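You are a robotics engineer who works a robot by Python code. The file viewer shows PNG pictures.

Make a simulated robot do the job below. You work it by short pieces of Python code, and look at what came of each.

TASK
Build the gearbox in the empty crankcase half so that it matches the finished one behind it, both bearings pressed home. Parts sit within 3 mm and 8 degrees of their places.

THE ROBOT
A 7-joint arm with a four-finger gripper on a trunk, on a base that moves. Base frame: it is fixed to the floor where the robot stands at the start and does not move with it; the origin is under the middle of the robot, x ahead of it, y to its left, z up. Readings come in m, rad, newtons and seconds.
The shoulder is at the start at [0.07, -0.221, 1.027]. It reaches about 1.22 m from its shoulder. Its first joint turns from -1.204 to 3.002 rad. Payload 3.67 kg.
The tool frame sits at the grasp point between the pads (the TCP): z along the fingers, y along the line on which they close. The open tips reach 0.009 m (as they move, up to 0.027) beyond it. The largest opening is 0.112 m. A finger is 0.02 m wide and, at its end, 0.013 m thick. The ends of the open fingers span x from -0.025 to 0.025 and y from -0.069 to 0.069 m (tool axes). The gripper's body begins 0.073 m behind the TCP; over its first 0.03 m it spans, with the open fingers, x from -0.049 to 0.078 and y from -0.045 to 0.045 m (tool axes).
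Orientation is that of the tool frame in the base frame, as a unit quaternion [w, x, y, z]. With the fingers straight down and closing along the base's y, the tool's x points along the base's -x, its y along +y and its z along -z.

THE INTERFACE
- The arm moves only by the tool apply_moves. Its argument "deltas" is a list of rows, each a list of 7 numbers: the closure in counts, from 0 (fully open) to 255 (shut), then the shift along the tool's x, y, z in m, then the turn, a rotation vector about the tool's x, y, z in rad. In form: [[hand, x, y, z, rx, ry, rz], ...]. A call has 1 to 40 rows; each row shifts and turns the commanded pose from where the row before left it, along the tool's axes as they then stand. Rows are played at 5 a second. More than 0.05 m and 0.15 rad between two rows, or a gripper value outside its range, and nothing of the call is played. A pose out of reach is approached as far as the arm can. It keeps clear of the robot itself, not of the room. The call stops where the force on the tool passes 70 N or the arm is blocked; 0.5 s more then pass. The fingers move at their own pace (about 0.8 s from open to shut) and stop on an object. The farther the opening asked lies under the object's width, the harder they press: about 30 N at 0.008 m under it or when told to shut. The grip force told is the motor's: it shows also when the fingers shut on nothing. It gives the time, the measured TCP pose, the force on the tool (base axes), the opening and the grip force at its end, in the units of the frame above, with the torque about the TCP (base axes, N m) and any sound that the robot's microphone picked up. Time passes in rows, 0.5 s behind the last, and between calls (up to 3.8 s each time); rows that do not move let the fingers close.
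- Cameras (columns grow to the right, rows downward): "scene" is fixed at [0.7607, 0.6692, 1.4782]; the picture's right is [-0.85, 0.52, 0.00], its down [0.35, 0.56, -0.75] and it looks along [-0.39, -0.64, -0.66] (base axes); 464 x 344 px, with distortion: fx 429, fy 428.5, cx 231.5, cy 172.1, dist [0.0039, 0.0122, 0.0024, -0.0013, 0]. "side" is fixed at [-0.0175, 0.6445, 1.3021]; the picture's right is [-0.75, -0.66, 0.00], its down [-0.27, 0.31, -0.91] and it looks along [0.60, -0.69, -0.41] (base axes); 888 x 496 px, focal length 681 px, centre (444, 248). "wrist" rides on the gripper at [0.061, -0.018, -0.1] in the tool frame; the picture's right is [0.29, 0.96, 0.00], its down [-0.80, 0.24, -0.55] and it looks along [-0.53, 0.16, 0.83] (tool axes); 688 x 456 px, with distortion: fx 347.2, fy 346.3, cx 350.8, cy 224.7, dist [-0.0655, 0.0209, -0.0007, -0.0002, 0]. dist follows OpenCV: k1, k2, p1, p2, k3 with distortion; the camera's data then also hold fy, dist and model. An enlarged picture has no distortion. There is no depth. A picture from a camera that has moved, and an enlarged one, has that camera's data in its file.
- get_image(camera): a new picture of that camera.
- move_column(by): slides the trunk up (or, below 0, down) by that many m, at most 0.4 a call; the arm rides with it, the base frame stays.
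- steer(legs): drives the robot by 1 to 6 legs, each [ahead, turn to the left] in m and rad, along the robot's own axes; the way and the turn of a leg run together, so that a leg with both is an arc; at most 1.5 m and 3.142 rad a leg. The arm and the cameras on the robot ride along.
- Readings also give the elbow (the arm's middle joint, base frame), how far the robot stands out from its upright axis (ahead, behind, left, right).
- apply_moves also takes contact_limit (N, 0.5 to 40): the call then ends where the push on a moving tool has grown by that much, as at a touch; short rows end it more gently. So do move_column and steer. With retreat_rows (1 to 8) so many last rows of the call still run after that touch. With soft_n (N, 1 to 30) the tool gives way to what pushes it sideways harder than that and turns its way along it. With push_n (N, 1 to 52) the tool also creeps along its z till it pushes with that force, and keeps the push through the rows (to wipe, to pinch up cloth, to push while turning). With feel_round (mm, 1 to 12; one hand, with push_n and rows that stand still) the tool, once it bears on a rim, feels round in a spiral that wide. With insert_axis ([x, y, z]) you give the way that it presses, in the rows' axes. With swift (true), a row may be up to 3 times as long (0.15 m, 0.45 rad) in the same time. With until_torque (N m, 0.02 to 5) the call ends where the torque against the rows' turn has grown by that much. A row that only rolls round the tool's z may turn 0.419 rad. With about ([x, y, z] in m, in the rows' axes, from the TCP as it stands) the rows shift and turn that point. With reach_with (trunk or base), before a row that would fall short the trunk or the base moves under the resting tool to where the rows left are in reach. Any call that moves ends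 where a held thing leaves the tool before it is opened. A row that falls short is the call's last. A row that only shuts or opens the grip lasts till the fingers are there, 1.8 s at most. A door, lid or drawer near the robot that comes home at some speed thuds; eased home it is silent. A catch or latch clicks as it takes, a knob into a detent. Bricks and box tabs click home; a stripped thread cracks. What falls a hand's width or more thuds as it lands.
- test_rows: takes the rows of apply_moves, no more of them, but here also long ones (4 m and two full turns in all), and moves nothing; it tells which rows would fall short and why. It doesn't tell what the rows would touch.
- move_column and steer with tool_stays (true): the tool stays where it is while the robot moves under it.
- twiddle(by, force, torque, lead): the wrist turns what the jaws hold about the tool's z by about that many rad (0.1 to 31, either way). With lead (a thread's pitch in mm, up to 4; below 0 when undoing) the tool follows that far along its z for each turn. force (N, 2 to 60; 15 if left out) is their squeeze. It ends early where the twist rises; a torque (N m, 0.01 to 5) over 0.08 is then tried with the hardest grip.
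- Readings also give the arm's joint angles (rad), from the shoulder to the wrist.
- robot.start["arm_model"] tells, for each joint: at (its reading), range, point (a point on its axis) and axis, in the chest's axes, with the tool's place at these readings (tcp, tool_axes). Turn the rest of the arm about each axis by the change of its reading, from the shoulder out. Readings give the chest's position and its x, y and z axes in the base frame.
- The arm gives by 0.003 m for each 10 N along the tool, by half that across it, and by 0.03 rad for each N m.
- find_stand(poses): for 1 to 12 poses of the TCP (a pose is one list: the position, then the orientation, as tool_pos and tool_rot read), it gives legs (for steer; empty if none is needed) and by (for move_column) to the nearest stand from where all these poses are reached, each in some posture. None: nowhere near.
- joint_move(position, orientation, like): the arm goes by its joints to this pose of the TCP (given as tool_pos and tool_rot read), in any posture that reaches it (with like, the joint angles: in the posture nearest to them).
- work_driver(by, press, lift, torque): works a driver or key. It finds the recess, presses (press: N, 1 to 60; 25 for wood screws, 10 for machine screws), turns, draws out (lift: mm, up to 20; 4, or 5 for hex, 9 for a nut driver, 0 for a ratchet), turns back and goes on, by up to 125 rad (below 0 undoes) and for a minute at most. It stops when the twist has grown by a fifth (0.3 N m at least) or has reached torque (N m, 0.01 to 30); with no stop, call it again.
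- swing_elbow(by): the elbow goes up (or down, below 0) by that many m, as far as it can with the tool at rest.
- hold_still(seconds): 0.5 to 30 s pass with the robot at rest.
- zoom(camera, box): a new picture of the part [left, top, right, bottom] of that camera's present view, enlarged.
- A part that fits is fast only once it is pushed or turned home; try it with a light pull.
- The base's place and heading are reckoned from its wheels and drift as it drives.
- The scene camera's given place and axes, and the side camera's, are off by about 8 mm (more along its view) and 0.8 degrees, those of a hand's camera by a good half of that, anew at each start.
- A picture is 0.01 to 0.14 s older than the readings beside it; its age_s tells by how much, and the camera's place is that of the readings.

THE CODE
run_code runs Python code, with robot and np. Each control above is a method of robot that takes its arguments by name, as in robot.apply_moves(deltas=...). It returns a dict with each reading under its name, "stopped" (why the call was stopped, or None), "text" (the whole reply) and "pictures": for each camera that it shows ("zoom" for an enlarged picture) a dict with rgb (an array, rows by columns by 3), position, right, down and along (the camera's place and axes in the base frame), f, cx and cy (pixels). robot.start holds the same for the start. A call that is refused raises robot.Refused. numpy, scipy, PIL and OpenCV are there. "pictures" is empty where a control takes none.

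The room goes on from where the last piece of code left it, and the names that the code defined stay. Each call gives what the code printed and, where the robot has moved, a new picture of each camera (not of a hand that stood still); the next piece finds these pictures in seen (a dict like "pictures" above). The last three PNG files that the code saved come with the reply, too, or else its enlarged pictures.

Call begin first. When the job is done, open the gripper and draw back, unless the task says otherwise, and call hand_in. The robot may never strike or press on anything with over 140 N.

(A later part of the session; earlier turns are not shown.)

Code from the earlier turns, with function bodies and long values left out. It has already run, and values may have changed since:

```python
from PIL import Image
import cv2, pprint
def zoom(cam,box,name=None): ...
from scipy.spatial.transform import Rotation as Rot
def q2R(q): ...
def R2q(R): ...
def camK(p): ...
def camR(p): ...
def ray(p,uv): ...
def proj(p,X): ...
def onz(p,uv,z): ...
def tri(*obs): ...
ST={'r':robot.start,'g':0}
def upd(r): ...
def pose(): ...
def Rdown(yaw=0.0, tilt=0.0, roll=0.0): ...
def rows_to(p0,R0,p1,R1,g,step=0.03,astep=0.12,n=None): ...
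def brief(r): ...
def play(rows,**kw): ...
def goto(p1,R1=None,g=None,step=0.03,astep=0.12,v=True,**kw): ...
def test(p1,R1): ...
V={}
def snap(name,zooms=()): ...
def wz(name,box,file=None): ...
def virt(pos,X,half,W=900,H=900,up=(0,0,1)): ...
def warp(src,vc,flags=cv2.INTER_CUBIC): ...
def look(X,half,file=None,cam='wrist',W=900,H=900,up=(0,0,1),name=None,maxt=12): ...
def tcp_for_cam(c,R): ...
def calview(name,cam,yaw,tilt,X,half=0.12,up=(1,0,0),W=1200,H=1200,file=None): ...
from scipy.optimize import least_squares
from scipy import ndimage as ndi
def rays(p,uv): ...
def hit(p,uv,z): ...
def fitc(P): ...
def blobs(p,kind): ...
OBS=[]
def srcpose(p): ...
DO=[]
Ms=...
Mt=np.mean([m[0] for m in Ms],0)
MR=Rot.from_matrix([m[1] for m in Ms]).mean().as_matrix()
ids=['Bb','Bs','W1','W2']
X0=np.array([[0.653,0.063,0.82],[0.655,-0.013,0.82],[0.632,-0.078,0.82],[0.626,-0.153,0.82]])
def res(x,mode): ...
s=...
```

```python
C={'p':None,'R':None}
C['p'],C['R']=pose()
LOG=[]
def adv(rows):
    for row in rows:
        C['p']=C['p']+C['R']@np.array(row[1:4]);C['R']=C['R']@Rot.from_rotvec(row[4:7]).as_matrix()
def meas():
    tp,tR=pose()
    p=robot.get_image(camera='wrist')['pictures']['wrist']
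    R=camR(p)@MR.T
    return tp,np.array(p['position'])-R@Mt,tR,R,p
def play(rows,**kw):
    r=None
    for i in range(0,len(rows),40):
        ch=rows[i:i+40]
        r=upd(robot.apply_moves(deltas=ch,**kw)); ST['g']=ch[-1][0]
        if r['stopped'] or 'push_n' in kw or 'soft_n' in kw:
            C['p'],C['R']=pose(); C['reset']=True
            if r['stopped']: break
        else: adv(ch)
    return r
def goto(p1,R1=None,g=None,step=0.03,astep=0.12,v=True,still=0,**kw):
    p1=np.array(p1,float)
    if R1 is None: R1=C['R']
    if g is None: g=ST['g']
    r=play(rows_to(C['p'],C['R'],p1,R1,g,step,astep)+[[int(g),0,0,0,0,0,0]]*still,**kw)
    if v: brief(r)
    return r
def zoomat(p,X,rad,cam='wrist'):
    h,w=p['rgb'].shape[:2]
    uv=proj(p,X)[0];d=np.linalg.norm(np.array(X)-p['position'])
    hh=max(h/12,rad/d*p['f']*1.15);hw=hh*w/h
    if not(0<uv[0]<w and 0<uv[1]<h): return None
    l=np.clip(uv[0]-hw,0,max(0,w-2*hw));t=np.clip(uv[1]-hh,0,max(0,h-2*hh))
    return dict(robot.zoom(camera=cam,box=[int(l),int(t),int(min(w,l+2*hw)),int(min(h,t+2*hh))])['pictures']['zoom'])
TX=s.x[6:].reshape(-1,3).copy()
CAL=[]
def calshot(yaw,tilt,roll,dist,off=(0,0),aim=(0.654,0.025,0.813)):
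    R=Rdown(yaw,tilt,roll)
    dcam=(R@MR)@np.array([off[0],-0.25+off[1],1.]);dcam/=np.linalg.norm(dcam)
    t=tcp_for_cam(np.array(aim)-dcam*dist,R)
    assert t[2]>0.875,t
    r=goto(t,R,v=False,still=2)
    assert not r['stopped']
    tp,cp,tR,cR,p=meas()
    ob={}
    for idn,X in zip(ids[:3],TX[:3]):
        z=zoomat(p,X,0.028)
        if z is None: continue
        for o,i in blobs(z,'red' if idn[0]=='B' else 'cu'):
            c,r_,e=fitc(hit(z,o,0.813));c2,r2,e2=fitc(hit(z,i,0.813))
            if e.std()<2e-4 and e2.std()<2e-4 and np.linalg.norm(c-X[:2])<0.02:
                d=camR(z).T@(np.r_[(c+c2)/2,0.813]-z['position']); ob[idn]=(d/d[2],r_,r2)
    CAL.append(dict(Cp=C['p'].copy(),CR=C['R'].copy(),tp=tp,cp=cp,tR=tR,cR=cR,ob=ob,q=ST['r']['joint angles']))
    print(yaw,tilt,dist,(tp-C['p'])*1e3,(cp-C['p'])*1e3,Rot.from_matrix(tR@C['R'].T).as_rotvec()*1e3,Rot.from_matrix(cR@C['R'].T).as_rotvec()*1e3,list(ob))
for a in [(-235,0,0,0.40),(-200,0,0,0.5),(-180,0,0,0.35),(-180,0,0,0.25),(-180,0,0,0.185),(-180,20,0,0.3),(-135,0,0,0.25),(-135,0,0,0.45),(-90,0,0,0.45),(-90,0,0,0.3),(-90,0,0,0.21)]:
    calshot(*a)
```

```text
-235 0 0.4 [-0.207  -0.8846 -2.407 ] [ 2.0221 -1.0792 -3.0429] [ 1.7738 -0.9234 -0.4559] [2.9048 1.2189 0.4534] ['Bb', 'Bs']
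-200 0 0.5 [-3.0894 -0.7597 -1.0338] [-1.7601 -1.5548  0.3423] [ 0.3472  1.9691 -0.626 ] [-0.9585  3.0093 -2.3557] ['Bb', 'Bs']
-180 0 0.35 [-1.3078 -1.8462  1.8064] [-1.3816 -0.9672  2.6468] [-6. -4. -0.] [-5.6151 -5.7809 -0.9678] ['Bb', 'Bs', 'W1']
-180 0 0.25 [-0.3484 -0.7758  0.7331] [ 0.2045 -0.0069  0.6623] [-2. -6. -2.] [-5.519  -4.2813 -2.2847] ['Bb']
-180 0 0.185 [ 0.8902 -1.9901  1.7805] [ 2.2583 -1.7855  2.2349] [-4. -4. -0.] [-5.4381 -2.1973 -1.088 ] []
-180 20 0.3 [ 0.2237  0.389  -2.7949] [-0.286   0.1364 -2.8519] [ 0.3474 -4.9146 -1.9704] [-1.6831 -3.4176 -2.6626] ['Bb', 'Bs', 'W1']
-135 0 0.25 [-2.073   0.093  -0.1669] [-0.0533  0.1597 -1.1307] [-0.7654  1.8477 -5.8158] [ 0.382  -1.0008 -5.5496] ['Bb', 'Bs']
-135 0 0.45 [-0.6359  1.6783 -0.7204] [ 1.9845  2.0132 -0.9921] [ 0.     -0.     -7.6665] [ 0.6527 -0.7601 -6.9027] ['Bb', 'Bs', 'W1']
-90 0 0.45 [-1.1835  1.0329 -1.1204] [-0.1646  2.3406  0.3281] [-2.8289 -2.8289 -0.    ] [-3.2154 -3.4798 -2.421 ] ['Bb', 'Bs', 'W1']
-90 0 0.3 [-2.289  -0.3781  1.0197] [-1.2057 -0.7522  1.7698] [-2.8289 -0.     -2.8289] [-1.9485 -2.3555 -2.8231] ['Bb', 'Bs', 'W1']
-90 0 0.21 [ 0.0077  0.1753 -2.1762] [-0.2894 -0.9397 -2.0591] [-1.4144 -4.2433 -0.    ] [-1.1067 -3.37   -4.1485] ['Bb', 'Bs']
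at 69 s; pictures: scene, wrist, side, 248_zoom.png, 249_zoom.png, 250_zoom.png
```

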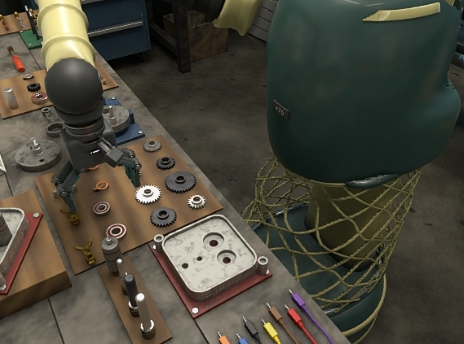

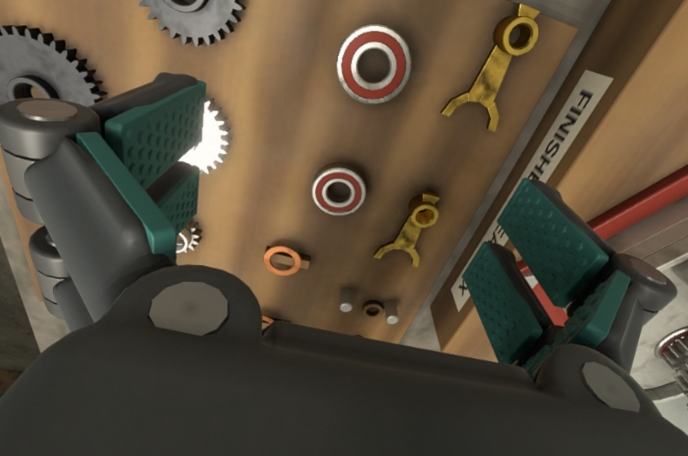

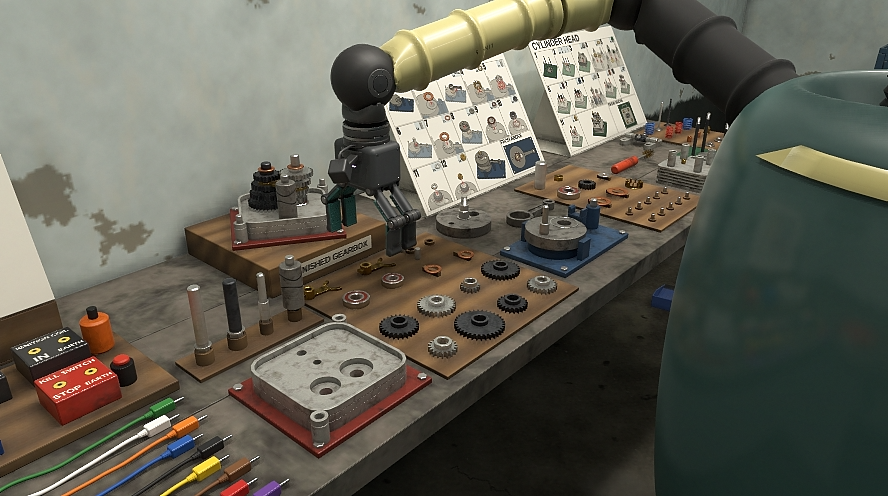

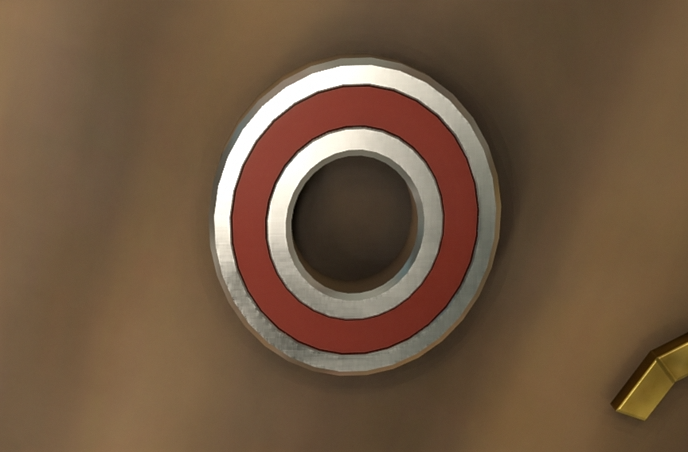

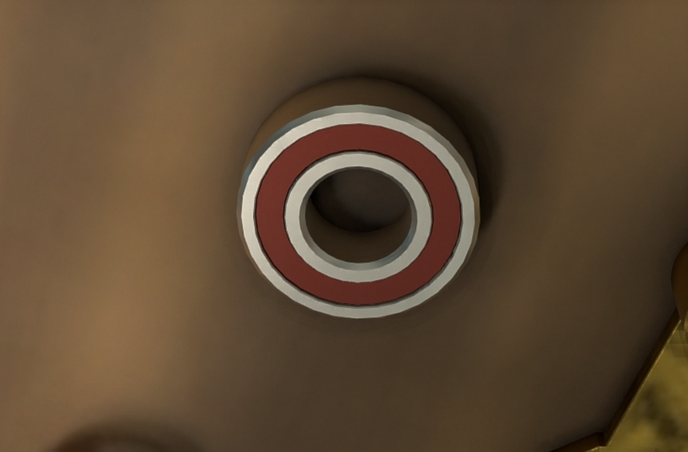

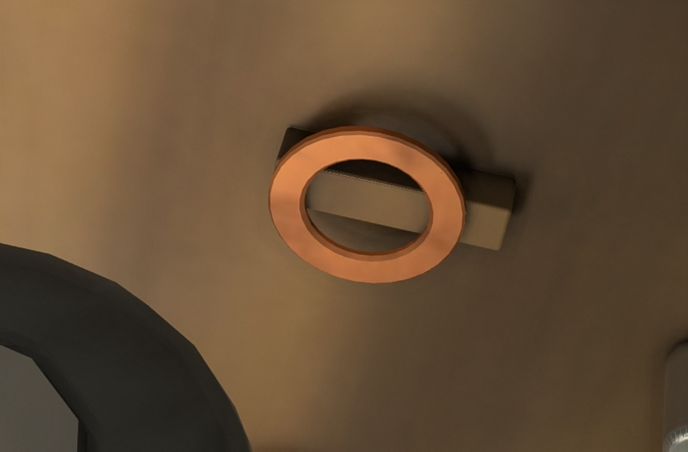

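```python
for a in [(-90,20,0,0.3),(-90,-20,0,0.32),(-45,0,0,0.25),(-45,0,0,0.45),(0,0,0,0.5),(0,0,0,0.35),(0,0,0,0.25),(0,0,0,0.185),(0,20,0,0.27),(0,-25,0,0.3),(0,0,20,0.3),(0,0,-20,0.3),(40,0,0,0.3),(0,0,0,0.3,(0.15,0.1)),(0,0,0,0.3,(-0.1,-0.15))]:
    calshot(*a)
```

```text
-90 20 0.3 [-1.089  -2.6763  0.3051] [-0.8745 -3.3067  1.1487] [-2.2611 -2.0487 -4.6693] [-0.793  -1.8151 -4.8883] ['Bb', 'Bs', 'W1']
-90 -20 0.32 [ 1.7451  0.0924 -0.4475] [1.0145 0.9042 0.3051] [ 2.2611 -1.2279 -6.9636] [ 1.4327 -2.5029 -8.0435] ['Bb', 'Bs']
-45 0 0.25 [-0.593  -1.573   0.3331] [ 0.3936 -1.8095 -0.2807] [-1.531  -3.6961  1.3552] [-2.1427 -5.9175 -4.5403] ['Bb', 'Bs']
-45 0 0.45 [ 0.1217 -0.3359  0.8796] [ 0.0658 -0.0208 -0.5885] [-4.1435 -4.7775 -4.9532] [-2.2569 -3.1198 -3.4275] ['Bb', 'Bs']
0 0 0.5 [-1.9032 -0.9483 -2.6338] [-0.4259 -0.1602 -2.428 ] [ 0. -2. -4.] [-1.5317 -2.3753 -6.2548] ['Bb', 'Bs']
0 0 0.35 [-2.8922 -1.4538 -2.4936] [-3.8111 -0.2545 -1.9013] [ 0.  0. -8.] [-0.1849 -1.7604 -9.885 ] ['Bb']
0 0 0.25 [-0.8516 -0.1242 -3.0669] [-0.7133 -1.1056 -0.9618] [ 0.  0. -8.] [ 1.2254 -1.5532 -8.5881] []
0 0 0.185 [-3.2902  0.9901 -1.5195] [-3.2016  1.6869 -1.8288] [ 0.  0. -8.] [-0.1429 -0.0868 -8.3726] []
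0 20 0.27 [-3.5933 -0.4901 -0.1422] [-3.8208 -1.3756 -1.0666] [ 4.2869 -3.3134  1.2751] [ 5.5127 -3.4537 -1.5264] ['Bb', 'Bs']
0 -25 0.3 [-0.1138  0.811  -3.6976] [ 0.8801 -0.2162 -3.4903] [ 3.9058 -1.2225  0.8659] [ 4.5544 -2.6496 -1.4461] ['Bb', 'Bs']
0 0 0.3 [-2.5219 -0.3334 -2.5293] [-0.1283  0.5128 -1.9161] [ 3.3134 -1.9698  0.3473] [ 1.4755 -1.7212 -0.4204] ['Bs']
0 0 0.3 [ 0.5781 -0.5727 -1.2973] [-0.0806 -0.3429 -1.8678] [-3.3133 -0.9278 -6.2567] [-1.4915 -0.1247 -5.9244] ['Bb', 'Bs']
40 0 0.3 [-1.8298 -1.853   0.1197] [-0.5538 -0.4991 -0.4291] [ 2.562  -1.1947 -4.6884] [ 3.5538 -2.0933 -2.4493] ['Bb', 'Bs']
0 0 0.3 [-1.4336 -0.0422 -1.4979] [-1.0509 -1.3943  0.3643] [ 0. -2. -4.] [-0.2676 -4.5525 -5.6817] ['Bb']
0 0 0.3 [-0.2099  0.5838 -2.3031] [ 0.9257  1.1213 -3.198 ] [ 0. -2. -2.] [ 0.4967 -3.3991 -3.8253] ['Bb', 'Bs']
at 94 s; pictures: scene, wrist, side, 323_zoom.png, 324_zoom.png, 325_zoom.png
```

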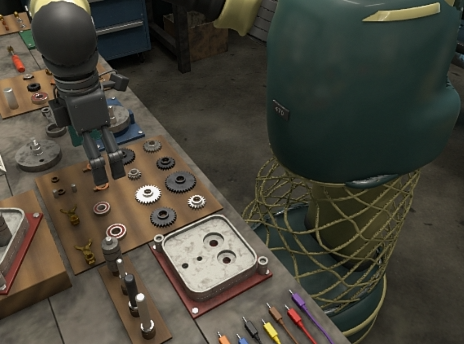

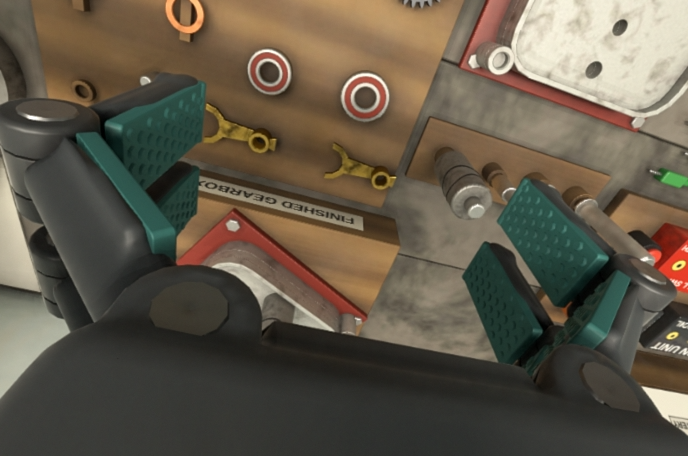

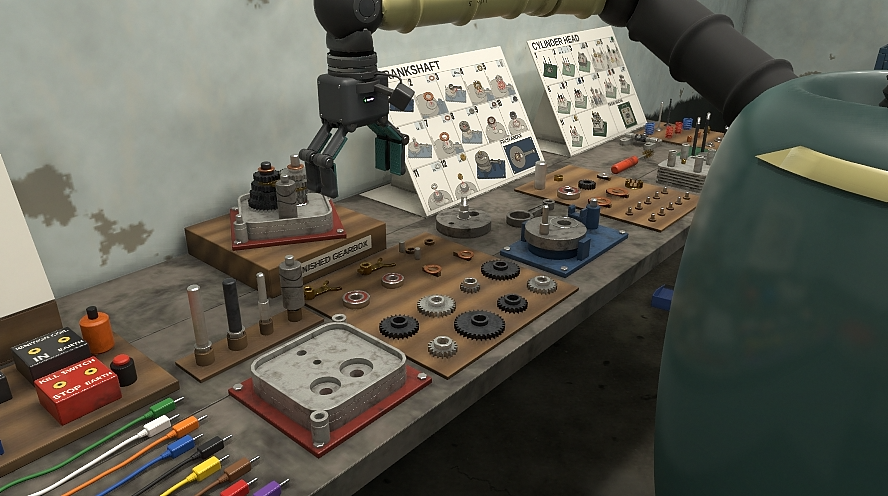

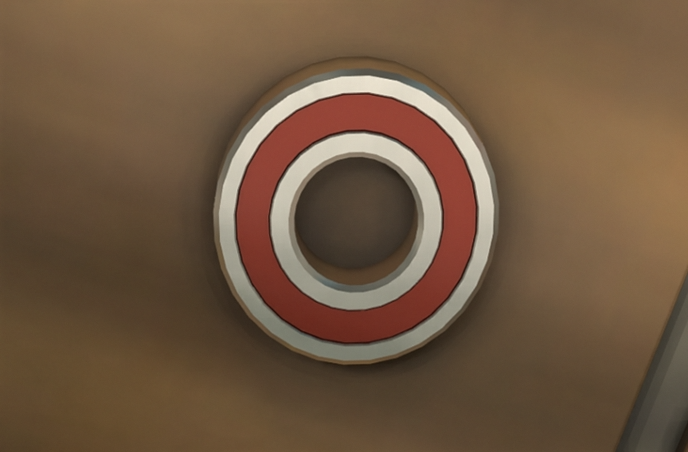

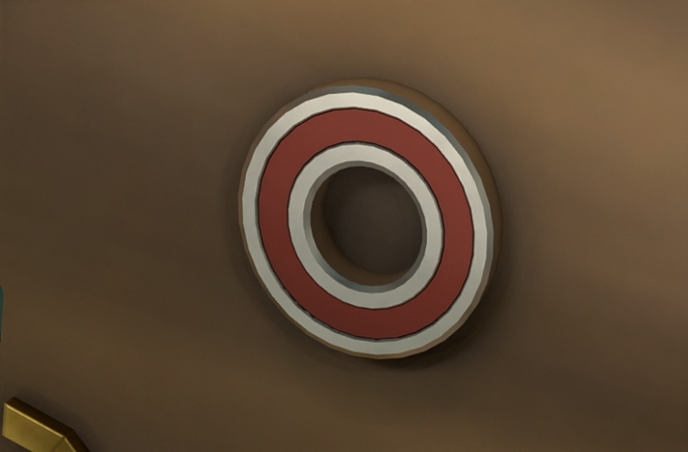

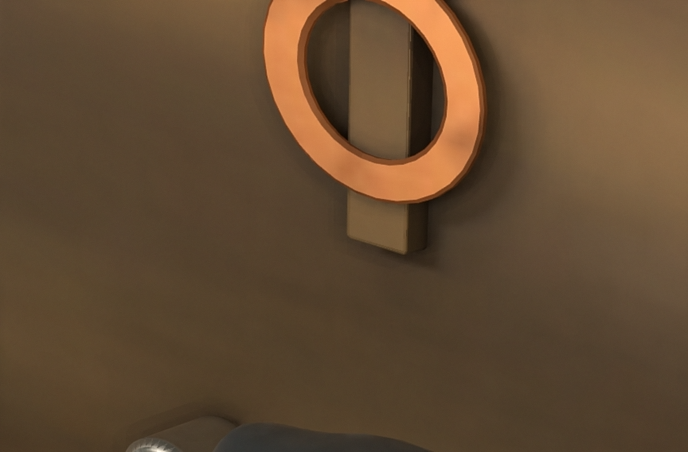

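```python
views=[]
for c in CAL:
    if c['ob']: views.append(dict(tp=c['tp'],tR=c['tR'],cc=c['cp']+c['cR']@Mt,cR=c['cR'],ob={k:v[0] for k,v in c['ob'].items()},rad={k:(v[1]+v[2])/2 for k,v in c['ob'].items()}))
for k in sorted(set(d[0] for d in DO)):
    p=V[k];c0,Rc=srcpose(p)
    views.append(dict(tp=p['tp'],tR=p['tR'],cc=c0,cR=Rc@MR.T,ob={i:d for kk,i,d in DO if kk==k},rad={}))
nv=len(views)
from scipy.sparse import lil_matrix
def res2(x,sp=0.7e-3,sc=0.7e-3,st=1.0e-3,sr=1.2e-3,full=False):
    mt=Mt+x[:3];mR=MR@Rot.from_rotvec(x[3:6]).as_matrix();X=x[6:18].reshape(4,3);out=[];parts=[[],[],[],[],[]]
    for i,v in enumerate(views):
        e=x[18+6*i:24+6*i];P=v['tp']+e[:3];R=Rot.from_rotvec(e[3:]).as_matrix()@v['tR']
        parts[0]+=list(e[:3]/sp);parts[1]+=list(e[3:]/st)
        parts[2]+=list((P+R@Mt-v['cc'])/sc);parts[3]+=list(Rot.from_matrix(R@v['cR'].T).as_rotvec()/sr)
        for idn,d in v['ob'].items():
            q=(R@mR).T@(X[ids.index(idn)]-P-R@mt); parts[4]+=list((q[:2]-d[:2]*q[2])/(0.08e-3 if idn[0]=='B' else 0.25e-3))
    if full: return parts
    return np.r_[np.concatenate(parts),(X[3,2]-X[2,2])/1e-4]
s2=least_squares(res2,np.r_[np.zeros(6),TX.ravel(),np.zeros(6*nv)],x_scale=1e-3)
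print(s2.x[:6],s2.x[6:18].reshape(4,3))
print('sd',np.sqrt(np.diag(np.linalg.inv(s2.jac.T@s2.jac)))[:15]*1e3)
for a in res2(s2.x,full=True): print(np.sqrt(np.mean(np.square(a))))
MT2=Mt+s2.x[:3];MR2=MR@Rot.from_rotvec(s2.x[3:6]).as_matrix();TX=s2.x[6:18].reshape(4,3).copy()
print(MT2,MR2.T)
```

```text
[-0.0028 -0.0012 -0.0053  0.0026  0.0007 -0.0002] [[ 0.6529  0.0643  0.8165]
 [ 0.6555 -0.0142  0.8165]
 [ 0.6311 -0.0815  0.8158]
 [ 0.6263 -0.1591  0.8158]]
sd [0.3737 0.3649 0.7569 1.0631 1.4099 2.4387 0.1709 0.1352 0.5369 0.1283 0.1144 0.5383 0.2871 0.244  0.6238]
0.8606409331873744
0.8162828441774672
0.9158681389202206
0.7814996438074603
0.3732590653346938
[ 0.0583 -0.0195 -0.1044] [[ 0.2894  0.9572 -0.0005]
 [-0.7987  0.2412 -0.5512]
 [-0.5275  0.1599  0.8343]]
at 94 s; pictures: none, as the robot has not moved
```

```python
def est():
    tp,cp,tR,cR,p=meas()
    P=(tp+cp)/2;R=Rot.from_matrix([tR,cR]).mean().as_matrix()
    return P,R,p
def fixcam(p,P,R):
    q=dict(p);Rc=R@MR2
    q['position']=P+R@MT2;q['right'],q['down'],q['along']=Rc[:,0],Rc[:,1],Rc[:,2];q['P']=P;q['R']=R
    return q
def view(X,half,file=None,mode='ortho',W=800,H=800,up=(0,0,1),name=None,maxt=9,cam='wrist',PR=None):
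    X=np.array(X,float)
    if cam=='wrist':
        P,R,p=est()
        if PR is not None: P,R=PR
        fx=lambda q:fixcam(q,P,R)
    else:
        p=robot.get_image(camera=cam)['pictures'][cam];fx=lambda q:q;P,R=pose()
    p=fx(p);h,w=p['rgb'].shape[:2];pos=np.array(p['position'])
    if mode=='ortho':
        dz=pos[2]-X[2];f=W/2/half*dz
        vc=dict(position=pos,right=np.array([0,-1.,0]),down=np.array([-1.,0,0]),along=np.array([0,0,-1.]),f=f,W=W,H=H,
                cx=(W-1)/2+f*(X[1]-pos[1])/dz,cy=(H-1)/2+f*(X[0]-pos[0])/dz)
    else: vc=virt(pos,X,half,W,H,up)
    cs=np.array([proj(p,pos+ray(vc,(u,v))[1])[0] for u in (0,W/2,W-1) for v in (0,H/2,H-1)])
    lo=np.maximum(cs.min(0)-2,0);hi=np.minimum(cs.max(0)+2,[w,h])
    z=min(6,max(1,W/2/half*np.linalg.norm(X-pos)/p['f']))
    while True:
        tw,th=w/z,h/z
        nx=int(max(1,np.ceil((hi[0]-lo[0])/(tw*0.92))));ny=int(max(1,np.ceil((hi[1]-lo[1])/(th*0.92))))
        if nx*ny<=maxt or z<=1: break
        z=max(1,z*0.93)
    out=np.zeros((H,W,3),np.float32);ws=np.zeros((H,W),np.float32)
    for i in range(nx):
        for j in range(ny):
            c=lo+(hi-lo)*np.array([(i+.5)/nx,(j+.5)/ny])
            l=np.clip(c[0]-tw/2,0,w-tw);t=np.clip(c[1]-th/2,0,h-th)
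            zp=fx(robot.zoom(camera=cam,box=[int(round(l)),int(round(t)),int(round(l+tw)),int(round(t+th))])['pictures']['zoom'])
            im,m=warp(zp,vc)
            m=cv2.distanceTransform((m>0).astype(np.uint8),cv2.DIST_L2,3).clip(0,60)
            out+=im*m[...,None]; ws+=m
    vc['rgb']=(out/np.maximum(ws,1e-6)[...,None]).clip(0,255).astype(np.uint8)
    vc['P'],vc['R'],vc['X'],vc['half']=P,R,X,half
    if name: V[name]=vc
    if file: Image.fromarray(vc['rgb']).save(file)
    return vc
def grip(g,n=1,v=True):
    r=play([[int(g),0,0,0,0,0,0]]*n)
    if v: brief(r)
    return r
goto([0.56,0.10,0.98],Rdown(0))
FI={}
ims=[]
for g in (0,60,120,160,200,230,255):
    r=grip(g,2,v=False);P,R,p=est();FI[g]=(r['width'],fixcam(p,np.zeros(3),np.eye(3)))
    print(g,r['width'],r['grasp_force'])
    if g in(120,200,255):
        z=zoom('wrist',[200,60,500,330]);FI[g]+=(fixcam(z,np.zeros(3),np.eye(3)),);Image.fromarray(z['rgb']).save(f'g{g}.png')
```

```text
t 95.5 pos [0.5594, 0.0989, 0.9769] rot [0.002, 0.001, 1.0, -0.001] F [-0.1, 0.1, -0.4] T [-0.01, 0.01, 0.02] w 0.112 gf 0.0 stop None
0 0.112 0.1
60 0.0862 0.1
120 0.0587 0.1
160 0.042 0.1
200 0.0239 0.1
230 0.0107 0.1
255 0.0 25.0
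at 101 s; pictures: scene, wrist, side, g120.png, g200.png, g255.png
```

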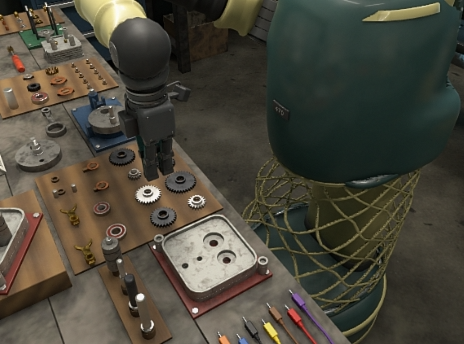

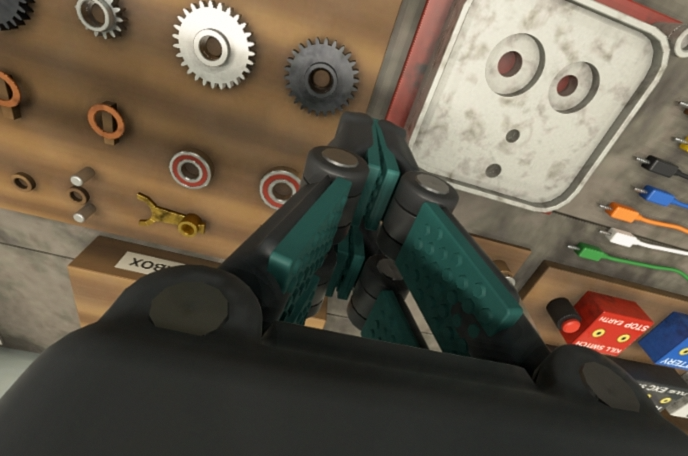

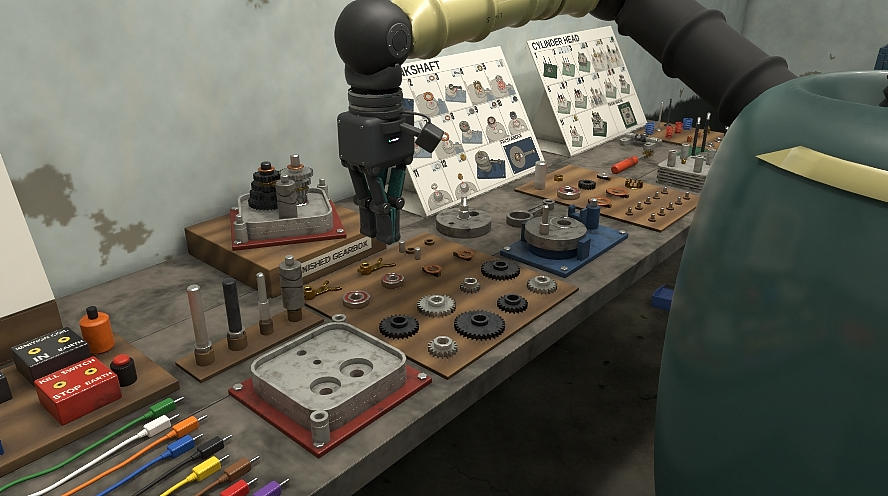

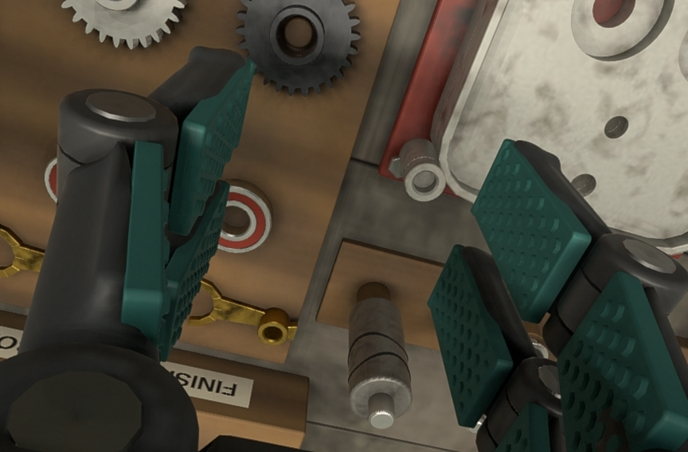

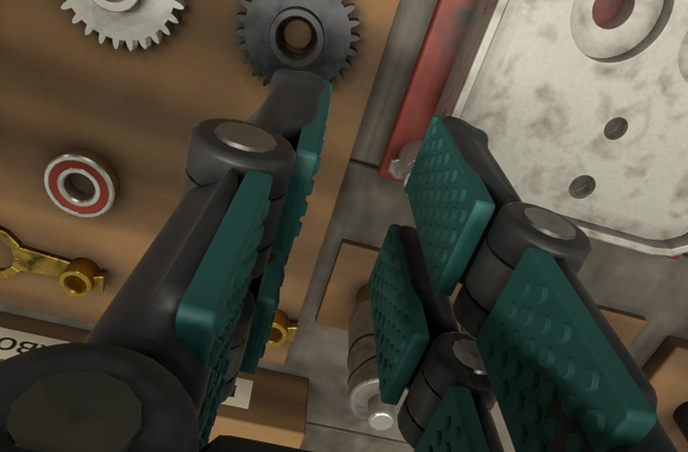

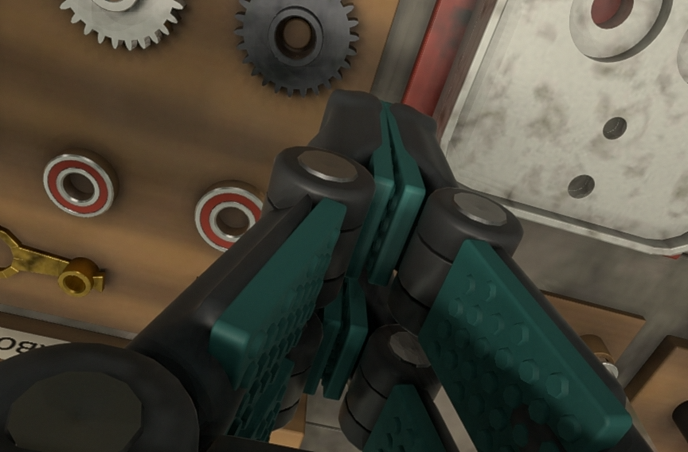

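```python
def ony(p,uv,y):
    o,v=ray(p,uv);return o+v*(y-o[1])/v[1]
for g,pts,sg,ix in [(0,[(524,179),(499,218),(484,242),(462,275),(612,255),(563,308)],1,1),(0,[(205,82),(201,152),(199,166),(196,212)],-1,1),(120,[(507,140),(472,205),(455,245),(428,303),(590,237),(528,320)],1,2),(200,[(435,117),(405,188),(392,226),(368,283),(493,207)],1,2),(255,[(386,102)],1,2)]:
    print(g,FI[g][0]);
    for uv in pts: print('  ',ony(FI[g][ix],uv,sg*FI[g][0]/2)*1e3)
grip(0,3)
goto([0.58,0.21,1.0],Rdown(0))
R=Rdown(0,15);goto(tcp_for_cam([0.50,0.215,1.07],R),R,still=2)
vc=view([0.545,0.225,0.825],0.10,'a.png',W=1100,H=1100,name='case1',maxt=16)
```

```text
0 0.112
   [24.5787 56.      7.3597]
   [ 6.9117 56.      7.7276]
   [-5.0756 56.      7.6711]
   [-24.1794  56.       8.3273]
   [ 27.7218  56.     -40.5353]
   [  8.2801  56.     -40.2011]
0 0.112
   [ 25.4352 -56.       6.4401]
   [  1.2052 -56.       7.775 ]
   [ -3.7628 -56.       6.7382]
   [-23.4702 -56.       6.7825]
120 0.0587
   [25.2729 29.35   21.4911]
   [ 6.7258 29.35   24.0322]
   [-4.6402 29.35   22.8366]
   [-23.8361  29.35    22.5431]
   [ 27.7578  29.35   -27.795 ]
   [  8.5374  29.35   -24.9718]
200 0.0239
   [25.0465 11.95   23.1044]
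   [ 5.8052 11.95   25.0674]
   [-4.2649 11.95   23.1769]
   [-23.739   11.95    24.8409]
   [ 28.9205  11.95   -29.8013]
255 0.0
   [25.3588  0.     21.8722]
t 102.5 pos [0.5575, 0.0999, 0.9766] rot [0.0, 0.001, 1.0, 0.001] F [0.1, -0.3, 0.2] T [0.01, -0.01, 0.04] w 0.1119 gf 0.0 stop None
t 103.8 pos [0.5784, 0.2104, 0.9979] rot [0.001, 0.001, 1.0, 0.0] F [0.5, -0.2, 0.0] T [0.04, -0.01, -0.02] w 0.1119 gf 0.1 stop None
t 105.0 pos [0.5337, 0.2327, 0.9572] rot [-0.129, 0.001, 0.992, 0.002] F [0.6, 0.2, -0.2] T [0.0, 0.01, -0.02] w 0.1119 gf 0.1 stop None
at 105 s; pictures: scene, wrist, side, a.png
```

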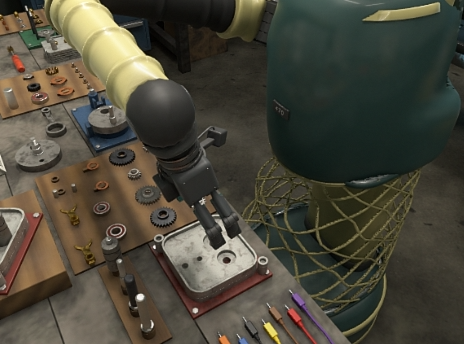

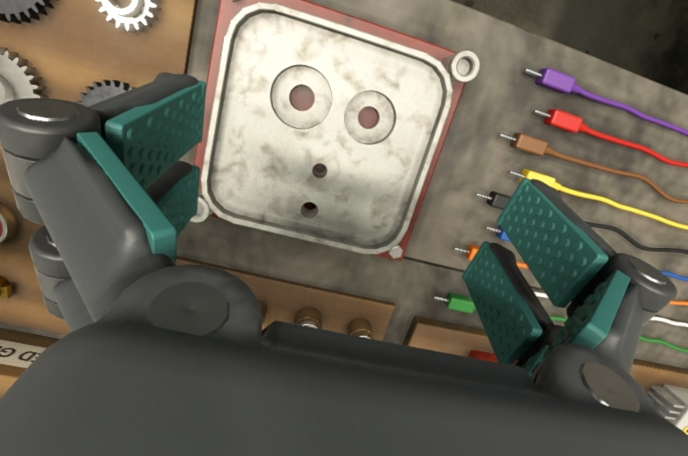

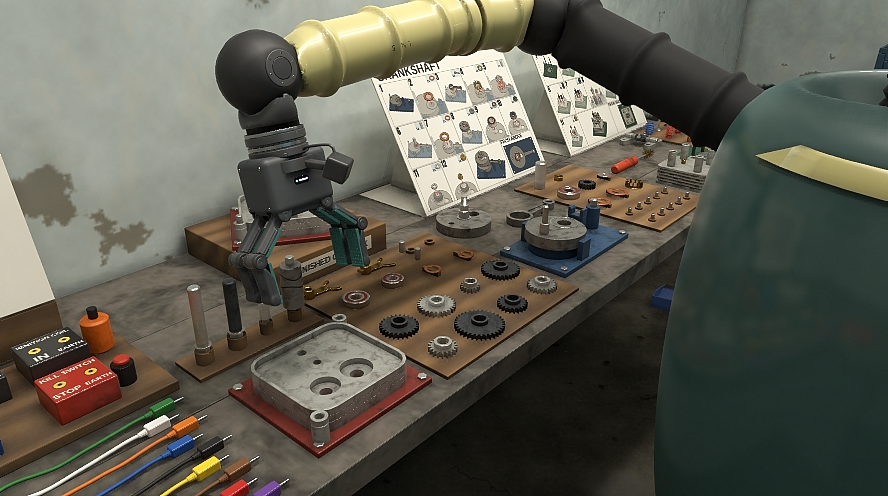

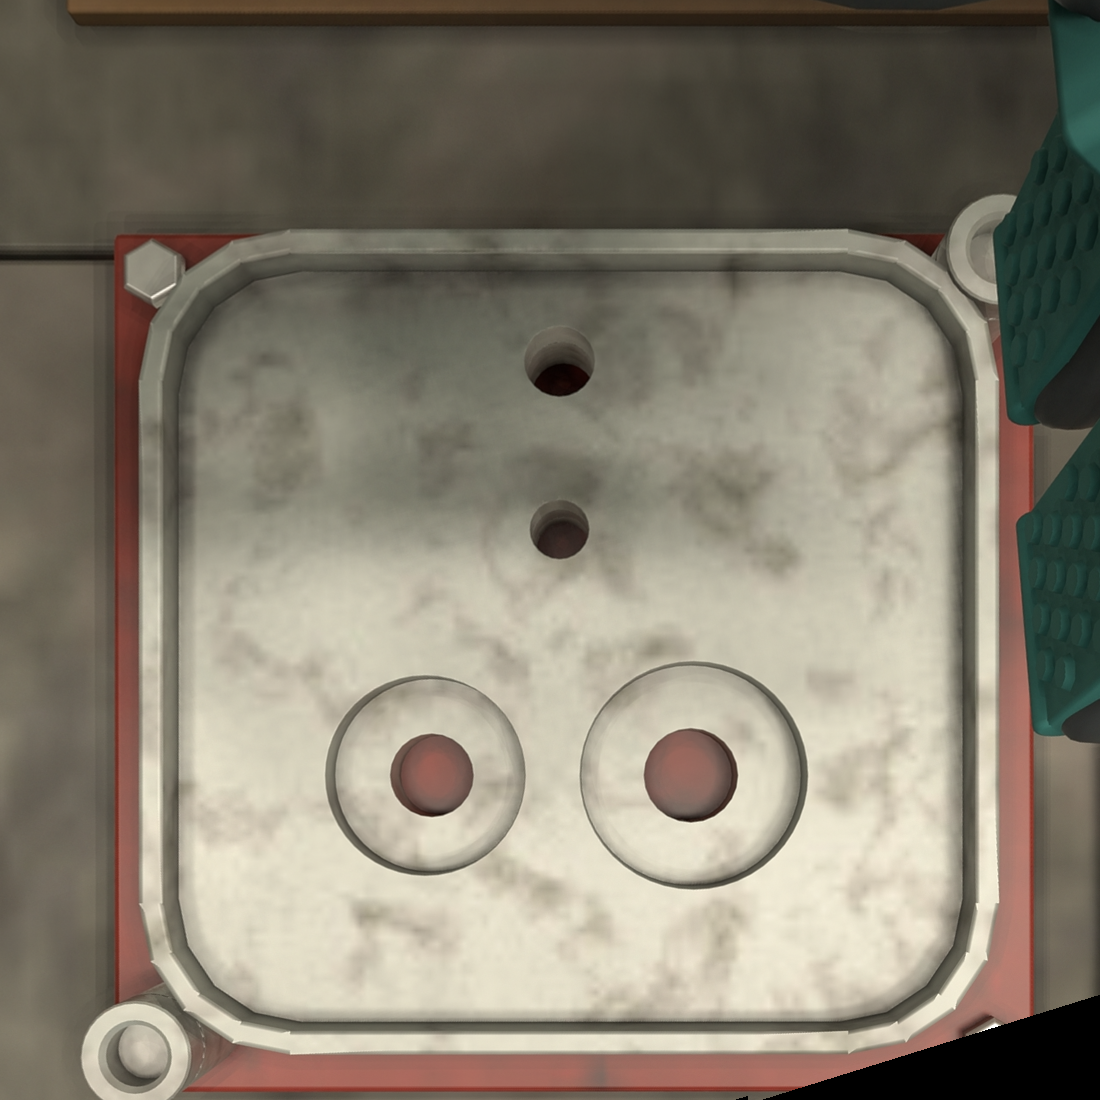

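```python
def aimview(X,yaw,tilt,dist,off=(0,-0.25),roll=0):
    R=Rdown(yaw,tilt,roll)
    d=(R@MR2)@np.array([off[0],off[1],1.]);d/=np.linalg.norm(d)
    t=np.array(X)-d*dist-R@MT2
    return t,R
Xc=[0.545,0.222,0.825]
t,R=aimview(Xc,0,-12,0.29);print(t);goto(t,R,still=2)
view(Xc,0.10,'a.png',W=1100,H=1100,name='case2',maxt=12)
t,R=aimview(Xc,-90,-12,0.29);print(t);goto(t,R,still=2)
view(Xc,0.10,None,W=1100,H=1100,name='case3',maxt=12)
t,R=aimview(Xc,-180,-5,0.30);print(t);goto(t,R,still=2)
view(Xc,0.10,'b.png',W=1100,H=1100,name='case4',maxt=12)
```

```text
[0.4766 0.2134 0.9834]
t 106.5 pos [0.4738, 0.2147, 0.9809] rot [0.103, 0.002, 0.995, -0.002] F [-0.1, -0.4, 0.6] T [0.01, 0.0, -0.01] w 0.1119 gf 0.1 stop None
[0.5364 0.2904 0.9834]
t 110.0 pos [0.5355, 0.2908, 0.9813] rot [0.075, 0.705, 0.701, -0.073] F [-0.5, -0.5, -0.7] T [0.01, -0.03, 0.02] w 0.1119 gf 0.0 stop None
[0.5976 0.2315 0.9996]
t 113.5 pos [0.5971, 0.2326, 0.9969] rot [0.002, 0.999, 0.0, -0.043] F [-0.1, 0.3, -0.3] T [-0.02, -0.04, 0.01] w 0.1119 gf 0.0 stop None
at 114 s; pictures: scene, wrist, side, a.png, b.png
```

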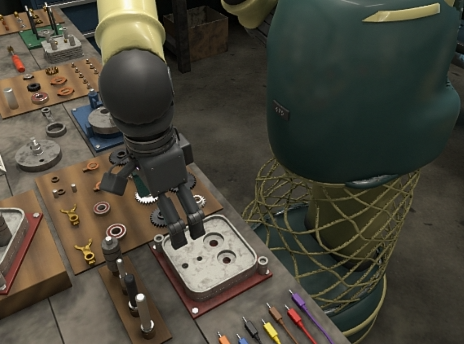

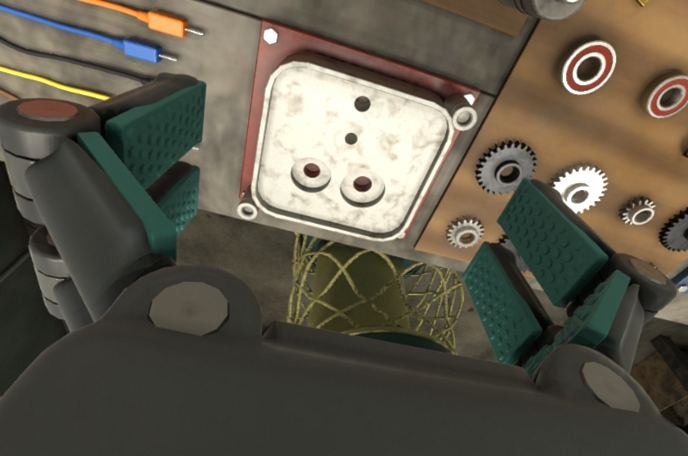

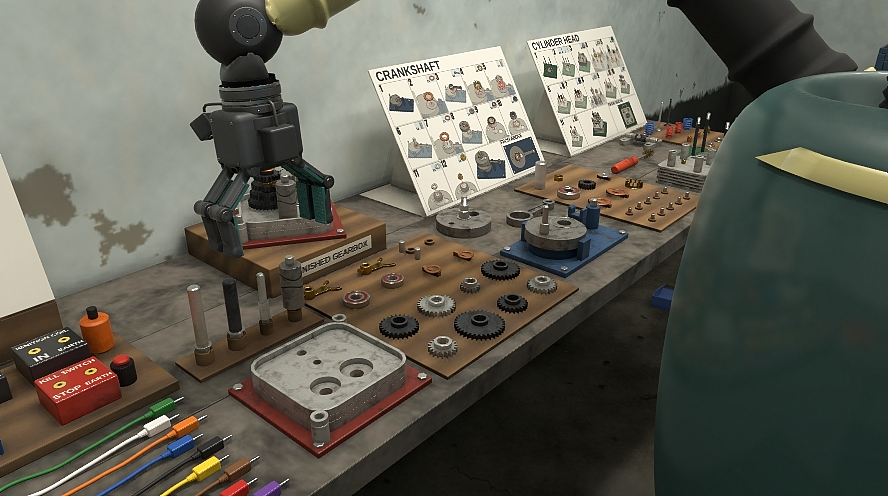

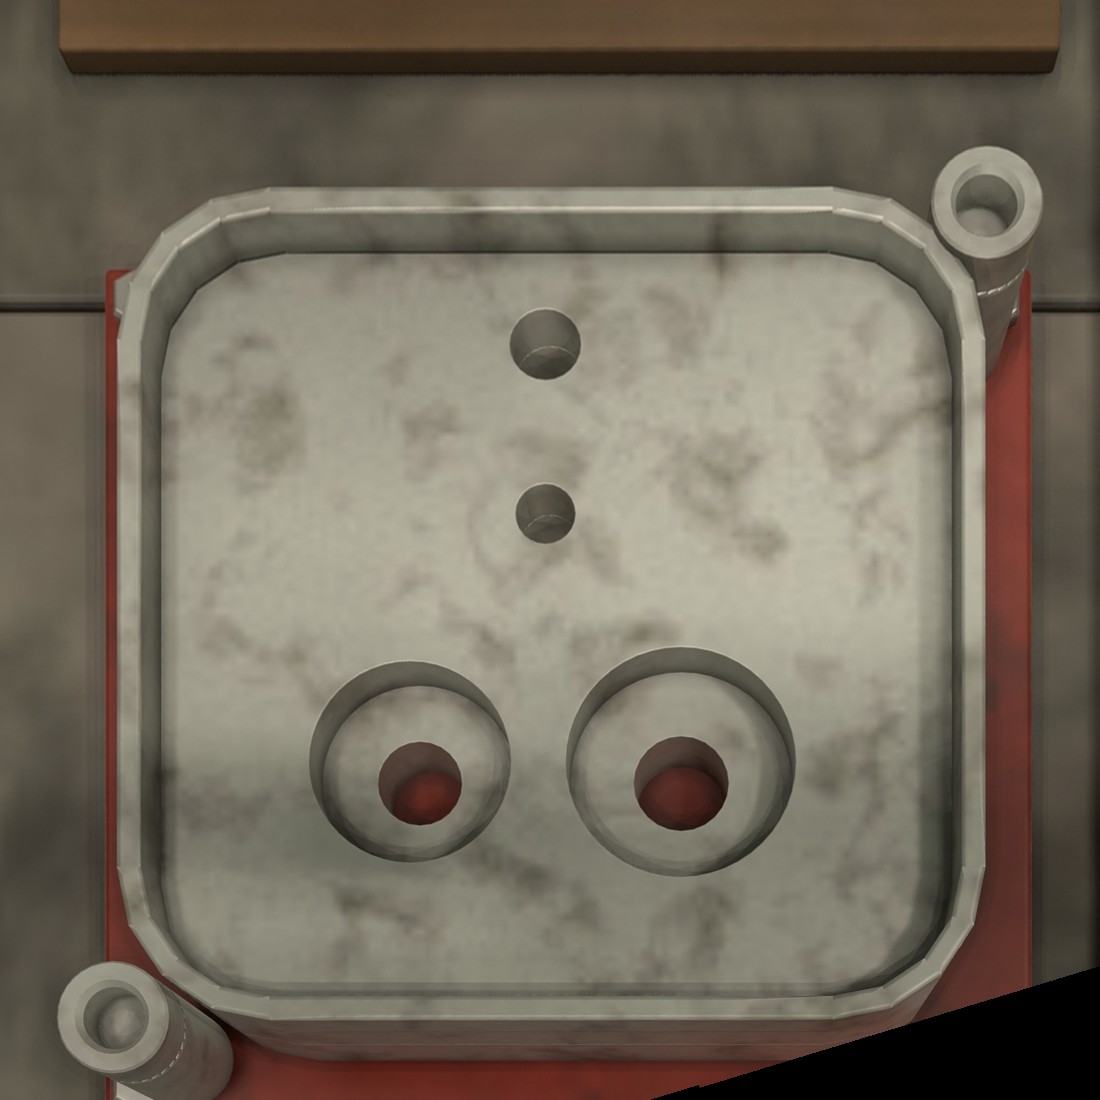

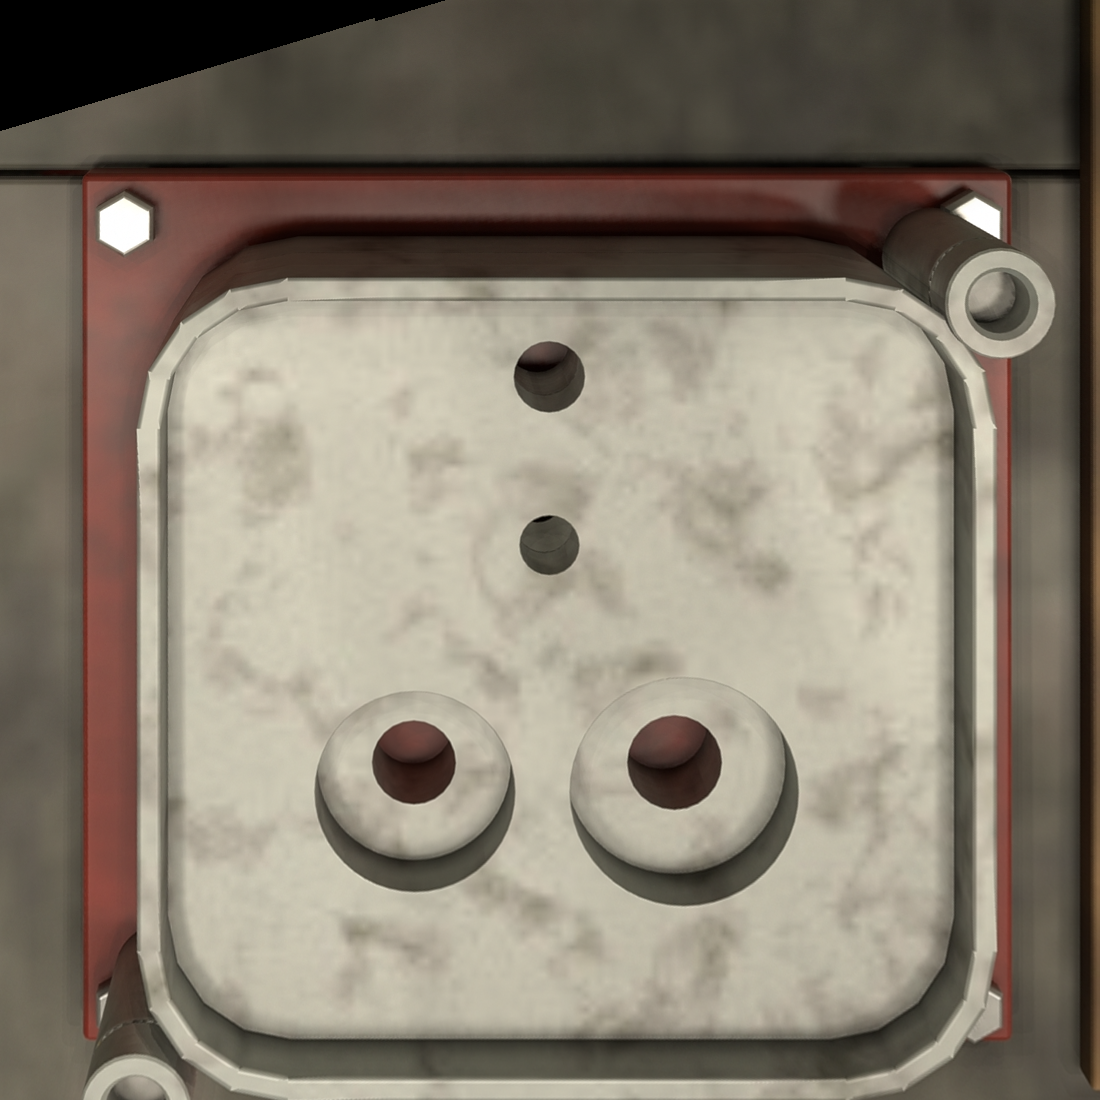

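```python
from scipy.ndimage import map_coordinates,gaussian_filter
def circ_px(vc,c,r,search=8,rs=4,arcs=None,sign=0,sig=1.0):
    im=vc['rgb'].astype(np.float32)
    g=np.stack([gaussian_filter(np.log(im[...,k]+25),sig) for k in range(3)],-1)
    gy,gx=np.gradient(g,axis=(0,1))
    th=np.linspace(0,2*np.pi,180,endpoint=False)
    if arcs is not None:
        a=np.degrees(th);th=th[np.any([((a-l)%360)<=((h-l)%360) for l,h in arcs],0)]
    cs,sn=np.cos(th),np.sin(th);H,W=im.shape[:2]
    def grad(x,y,interp=False):
        if interp:
            d=sum((map_coordinates(gx[...,k],[y,x],order=1)*cs[:,None]+map_coordinates(gy[...,k],[y,x],order=1)*sn[:,None]) for k in range(3))/3
        else:
            xi=np.clip(np.rint(x).astype(int),0,W-1);yi=np.clip(np.rint(y).astype(int),0,H-1)
            d=(gx[yi,xi].mean(-1)*cs+gy[yi,xi].mean(-1)*sn)
        return np.abs(d) if sign==0 else np.maximum(0,d*sign)
    best=(-1,)
    dd=np.arange(-search,search+1);DX,DY=np.meshgrid(dd,dd);DX=DX.ravel()[:,None];DY=DY.ravel()[:,None]
    for rr in r+np.arange(-rs,rs+1):
        sc_=np.sqrt(np.minimum(grad(c[0]+DX+rr*cs,c[1]+DY+rr*sn),0.12)).mean(1);i=sc_.argmax()
        if sc_[i]>best[0]: best=(sc_[i],c[0]+DX[i,0],c[1]+DY[i,0],rr)
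    x=np.array(best[1:],float)
    for it in range(2):
        t=np.arange(-2.5,2.51,0.25)
        G=grad(x[0]+(x[2]+t)*cs[:,None],x[1]+(x[2]+t)*sn[:,None],True)
        k=G.argmax(1);ok=(k>0)&(k<len(t)-1)&(G.max(1)>0.008)
        rr=x[2]+t[k];px=x[0]+rr*cs;py=x[1]+rr*sn
        if ok.sum()<10: break
        f=lambda z:(np.hypot(px-z[0],py-z[1])-(z[2] if rs>0 else r))[ok]
        s_=least_squares(f,x,loss='soft_l1',f_scale=0.4);x=s_.x
        if rs==0: x[2]=r
    return x,ok.mean(),float(np.median(np.abs(f(x)))) if ok.sum()>=10 else 9
def circ(vc,X,rad,search=0.002,rs=0.0007,**kw):
    X=np.array(X,float);k=vc['f']/(vc['position'][2]-X[2])
    x,fr,e=circ_px(vc,proj(vc,X)[0],rad*k,int(search*k),int(np.ceil(rs*k)),**kw)
    return dict(c=hit(vc,x[:2],X[2])[0],r=x[2]/k,px=x,fr=fr,e=e,vc=vc)
def draw(vc,fits,file,extra=()):
    im=vc['rgb'].copy()
    for f in fits:
        x=f['px'];cv2.circle(im,(int(x[0]*16),int(x[1]*16)),int(x[2]*16),(0,255,0),1,cv2.LINE_AA,4)
        cv2.drawMarker(im,(int(round(x[0])),int(round(x[1]))),(0,255,0),cv2.MARKER_CROSS,9,1)
    for X,r,col in extra:
        th=np.linspace(0,2*np.pi,90);uv=proj(vc,np.array(X)+r*np.c_[np.cos(th),np.sin(th),0*th])
        cv2.polylines(im,[(uv*16).astype(np.int32)],False,col,1,cv2.LINE_AA,4)
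    Image.fromarray(im).save(file)
def multi(names,X,rad,search=0.003,rs=0.001,**kw):
    fs=[circ(V[n],X,rad,search,rs,**kw) for n in names]
    fs=[f for f in fs if f['fr']>0.55]
    Xn,e=tri(*[(f['vc'],f['px'][:2]) for f in fs])
    rr=[f['px'][2]/f['vc']['f']*(f['vc']['position'][2]-Xn[2]) for f in fs]
    print(Xn,'res',np.round(np.array(e)*1e3,2),'dia',np.round(np.array(rr)*2e3,2),'fr',[round(f['fr'],2) for f in fs])
    return Xn,fs
c2,c4=V['case2'],V['case4']
ini={'seatS':((410,761),(415,791),101),'seatB':((681,761),(684,791),114),'rod':((545,513),(549,545),30),'drum':((545,343),(549,376),35),'boss1':((987,201),(1000,303),55),'boss1h':((987,201),(1000,303),35),'thruS':((420,783),(414,762),42),'thruB':((681,783),(675,762),47)}
M={}
for k,(a,b,r_) in ini.items():
    X,_=tri((c2,a),(c4,b));rad=r_/c2['f']*(c2['position'][2]-X[2])
    print(k,end=' ');M[k],_=multi(['case1','case2','case3','case4'],X,rad)
X,_=tri((c2,(113,1017)),(V['case1'],(135,1056)))
M['boss2'],_=multi(['case1','case2','case3'],[X[0],X[1],M['boss1'][2]],0.0093,search=0.004)
```

```text
seatS [0.504  0.2467 0.8299] res [0.25 0.42 0.41 0.11] dia [35.68 35.83 35.81 35.85] fr [np.float64(1.0), np.float64(1.0), np.float64(1.0), np.float64(1.0)]
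seatB [0.504  0.1987 0.8298] res [0.48 0.61 0.44 0.12] dia [40.64 40.9  40.76 40.87] fr [np.float64(1.0), np.float64(1.0), np.float64(1.0), np.float64(0.98)]
rod [0.5479 0.2227 0.8301] res [0.41 0.56 0.39 0.18] dia [10.44 10.55 10.58 10.58] fr [np.float64(1.0), np.float64(1.0), np.float64(1.0), np.float64(1.0)]
drum [0.5779 0.2227 0.8302] res [0.43 0.58 0.39 0.21] dia [12.4  12.51 12.56 12.58] fr [np.float64(0.99), np.float64(1.0), np.float64(1.0), np.float64(1.0)]
boss1 [0.5939 0.1466 0.8408] res [0.79 0.81 0.39 0.27] dia [18.7  19.03 18.93 18.33] fr [np.float64(0.74), np.float64(1.0), np.float64(0.92), np.float64(0.92)]
boss1h [0.5937 0.1466 0.8403] res [0.93 0.77 0.32 0.44] dia [10.98 10.72 10.47 12.57] fr [np.float64(0.77), np.float64(0.99), np.float64(0.98), np.float64(1.0)]
thruS [0.504  0.2467 0.821 ] res [0.27 0.39 0.36 0.1 ] dia [15.28 15.36 15.31 15.29] fr [np.float64(1.0), np.float64(1.0), np.float64(1.0), np.float64(1.0)]
thruB [0.504  0.1987 0.821 ] res [0.49 0.59 0.41 0.12] dia [17.26 17.37 17.23 17.3 ] fr [np.float64(1.0), np.float64(1.0), np.float64(1.0), np.float64(1.0)]
[0.456  0.2947 0.8408] res [0.17 0.06 0.13] dia [18.6  18.97 18.01] fr [np.float64(0.79), np.float64(0.99), np.float64(0.69)]
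at 114 s; pictures: none, as the robot has not moved
```

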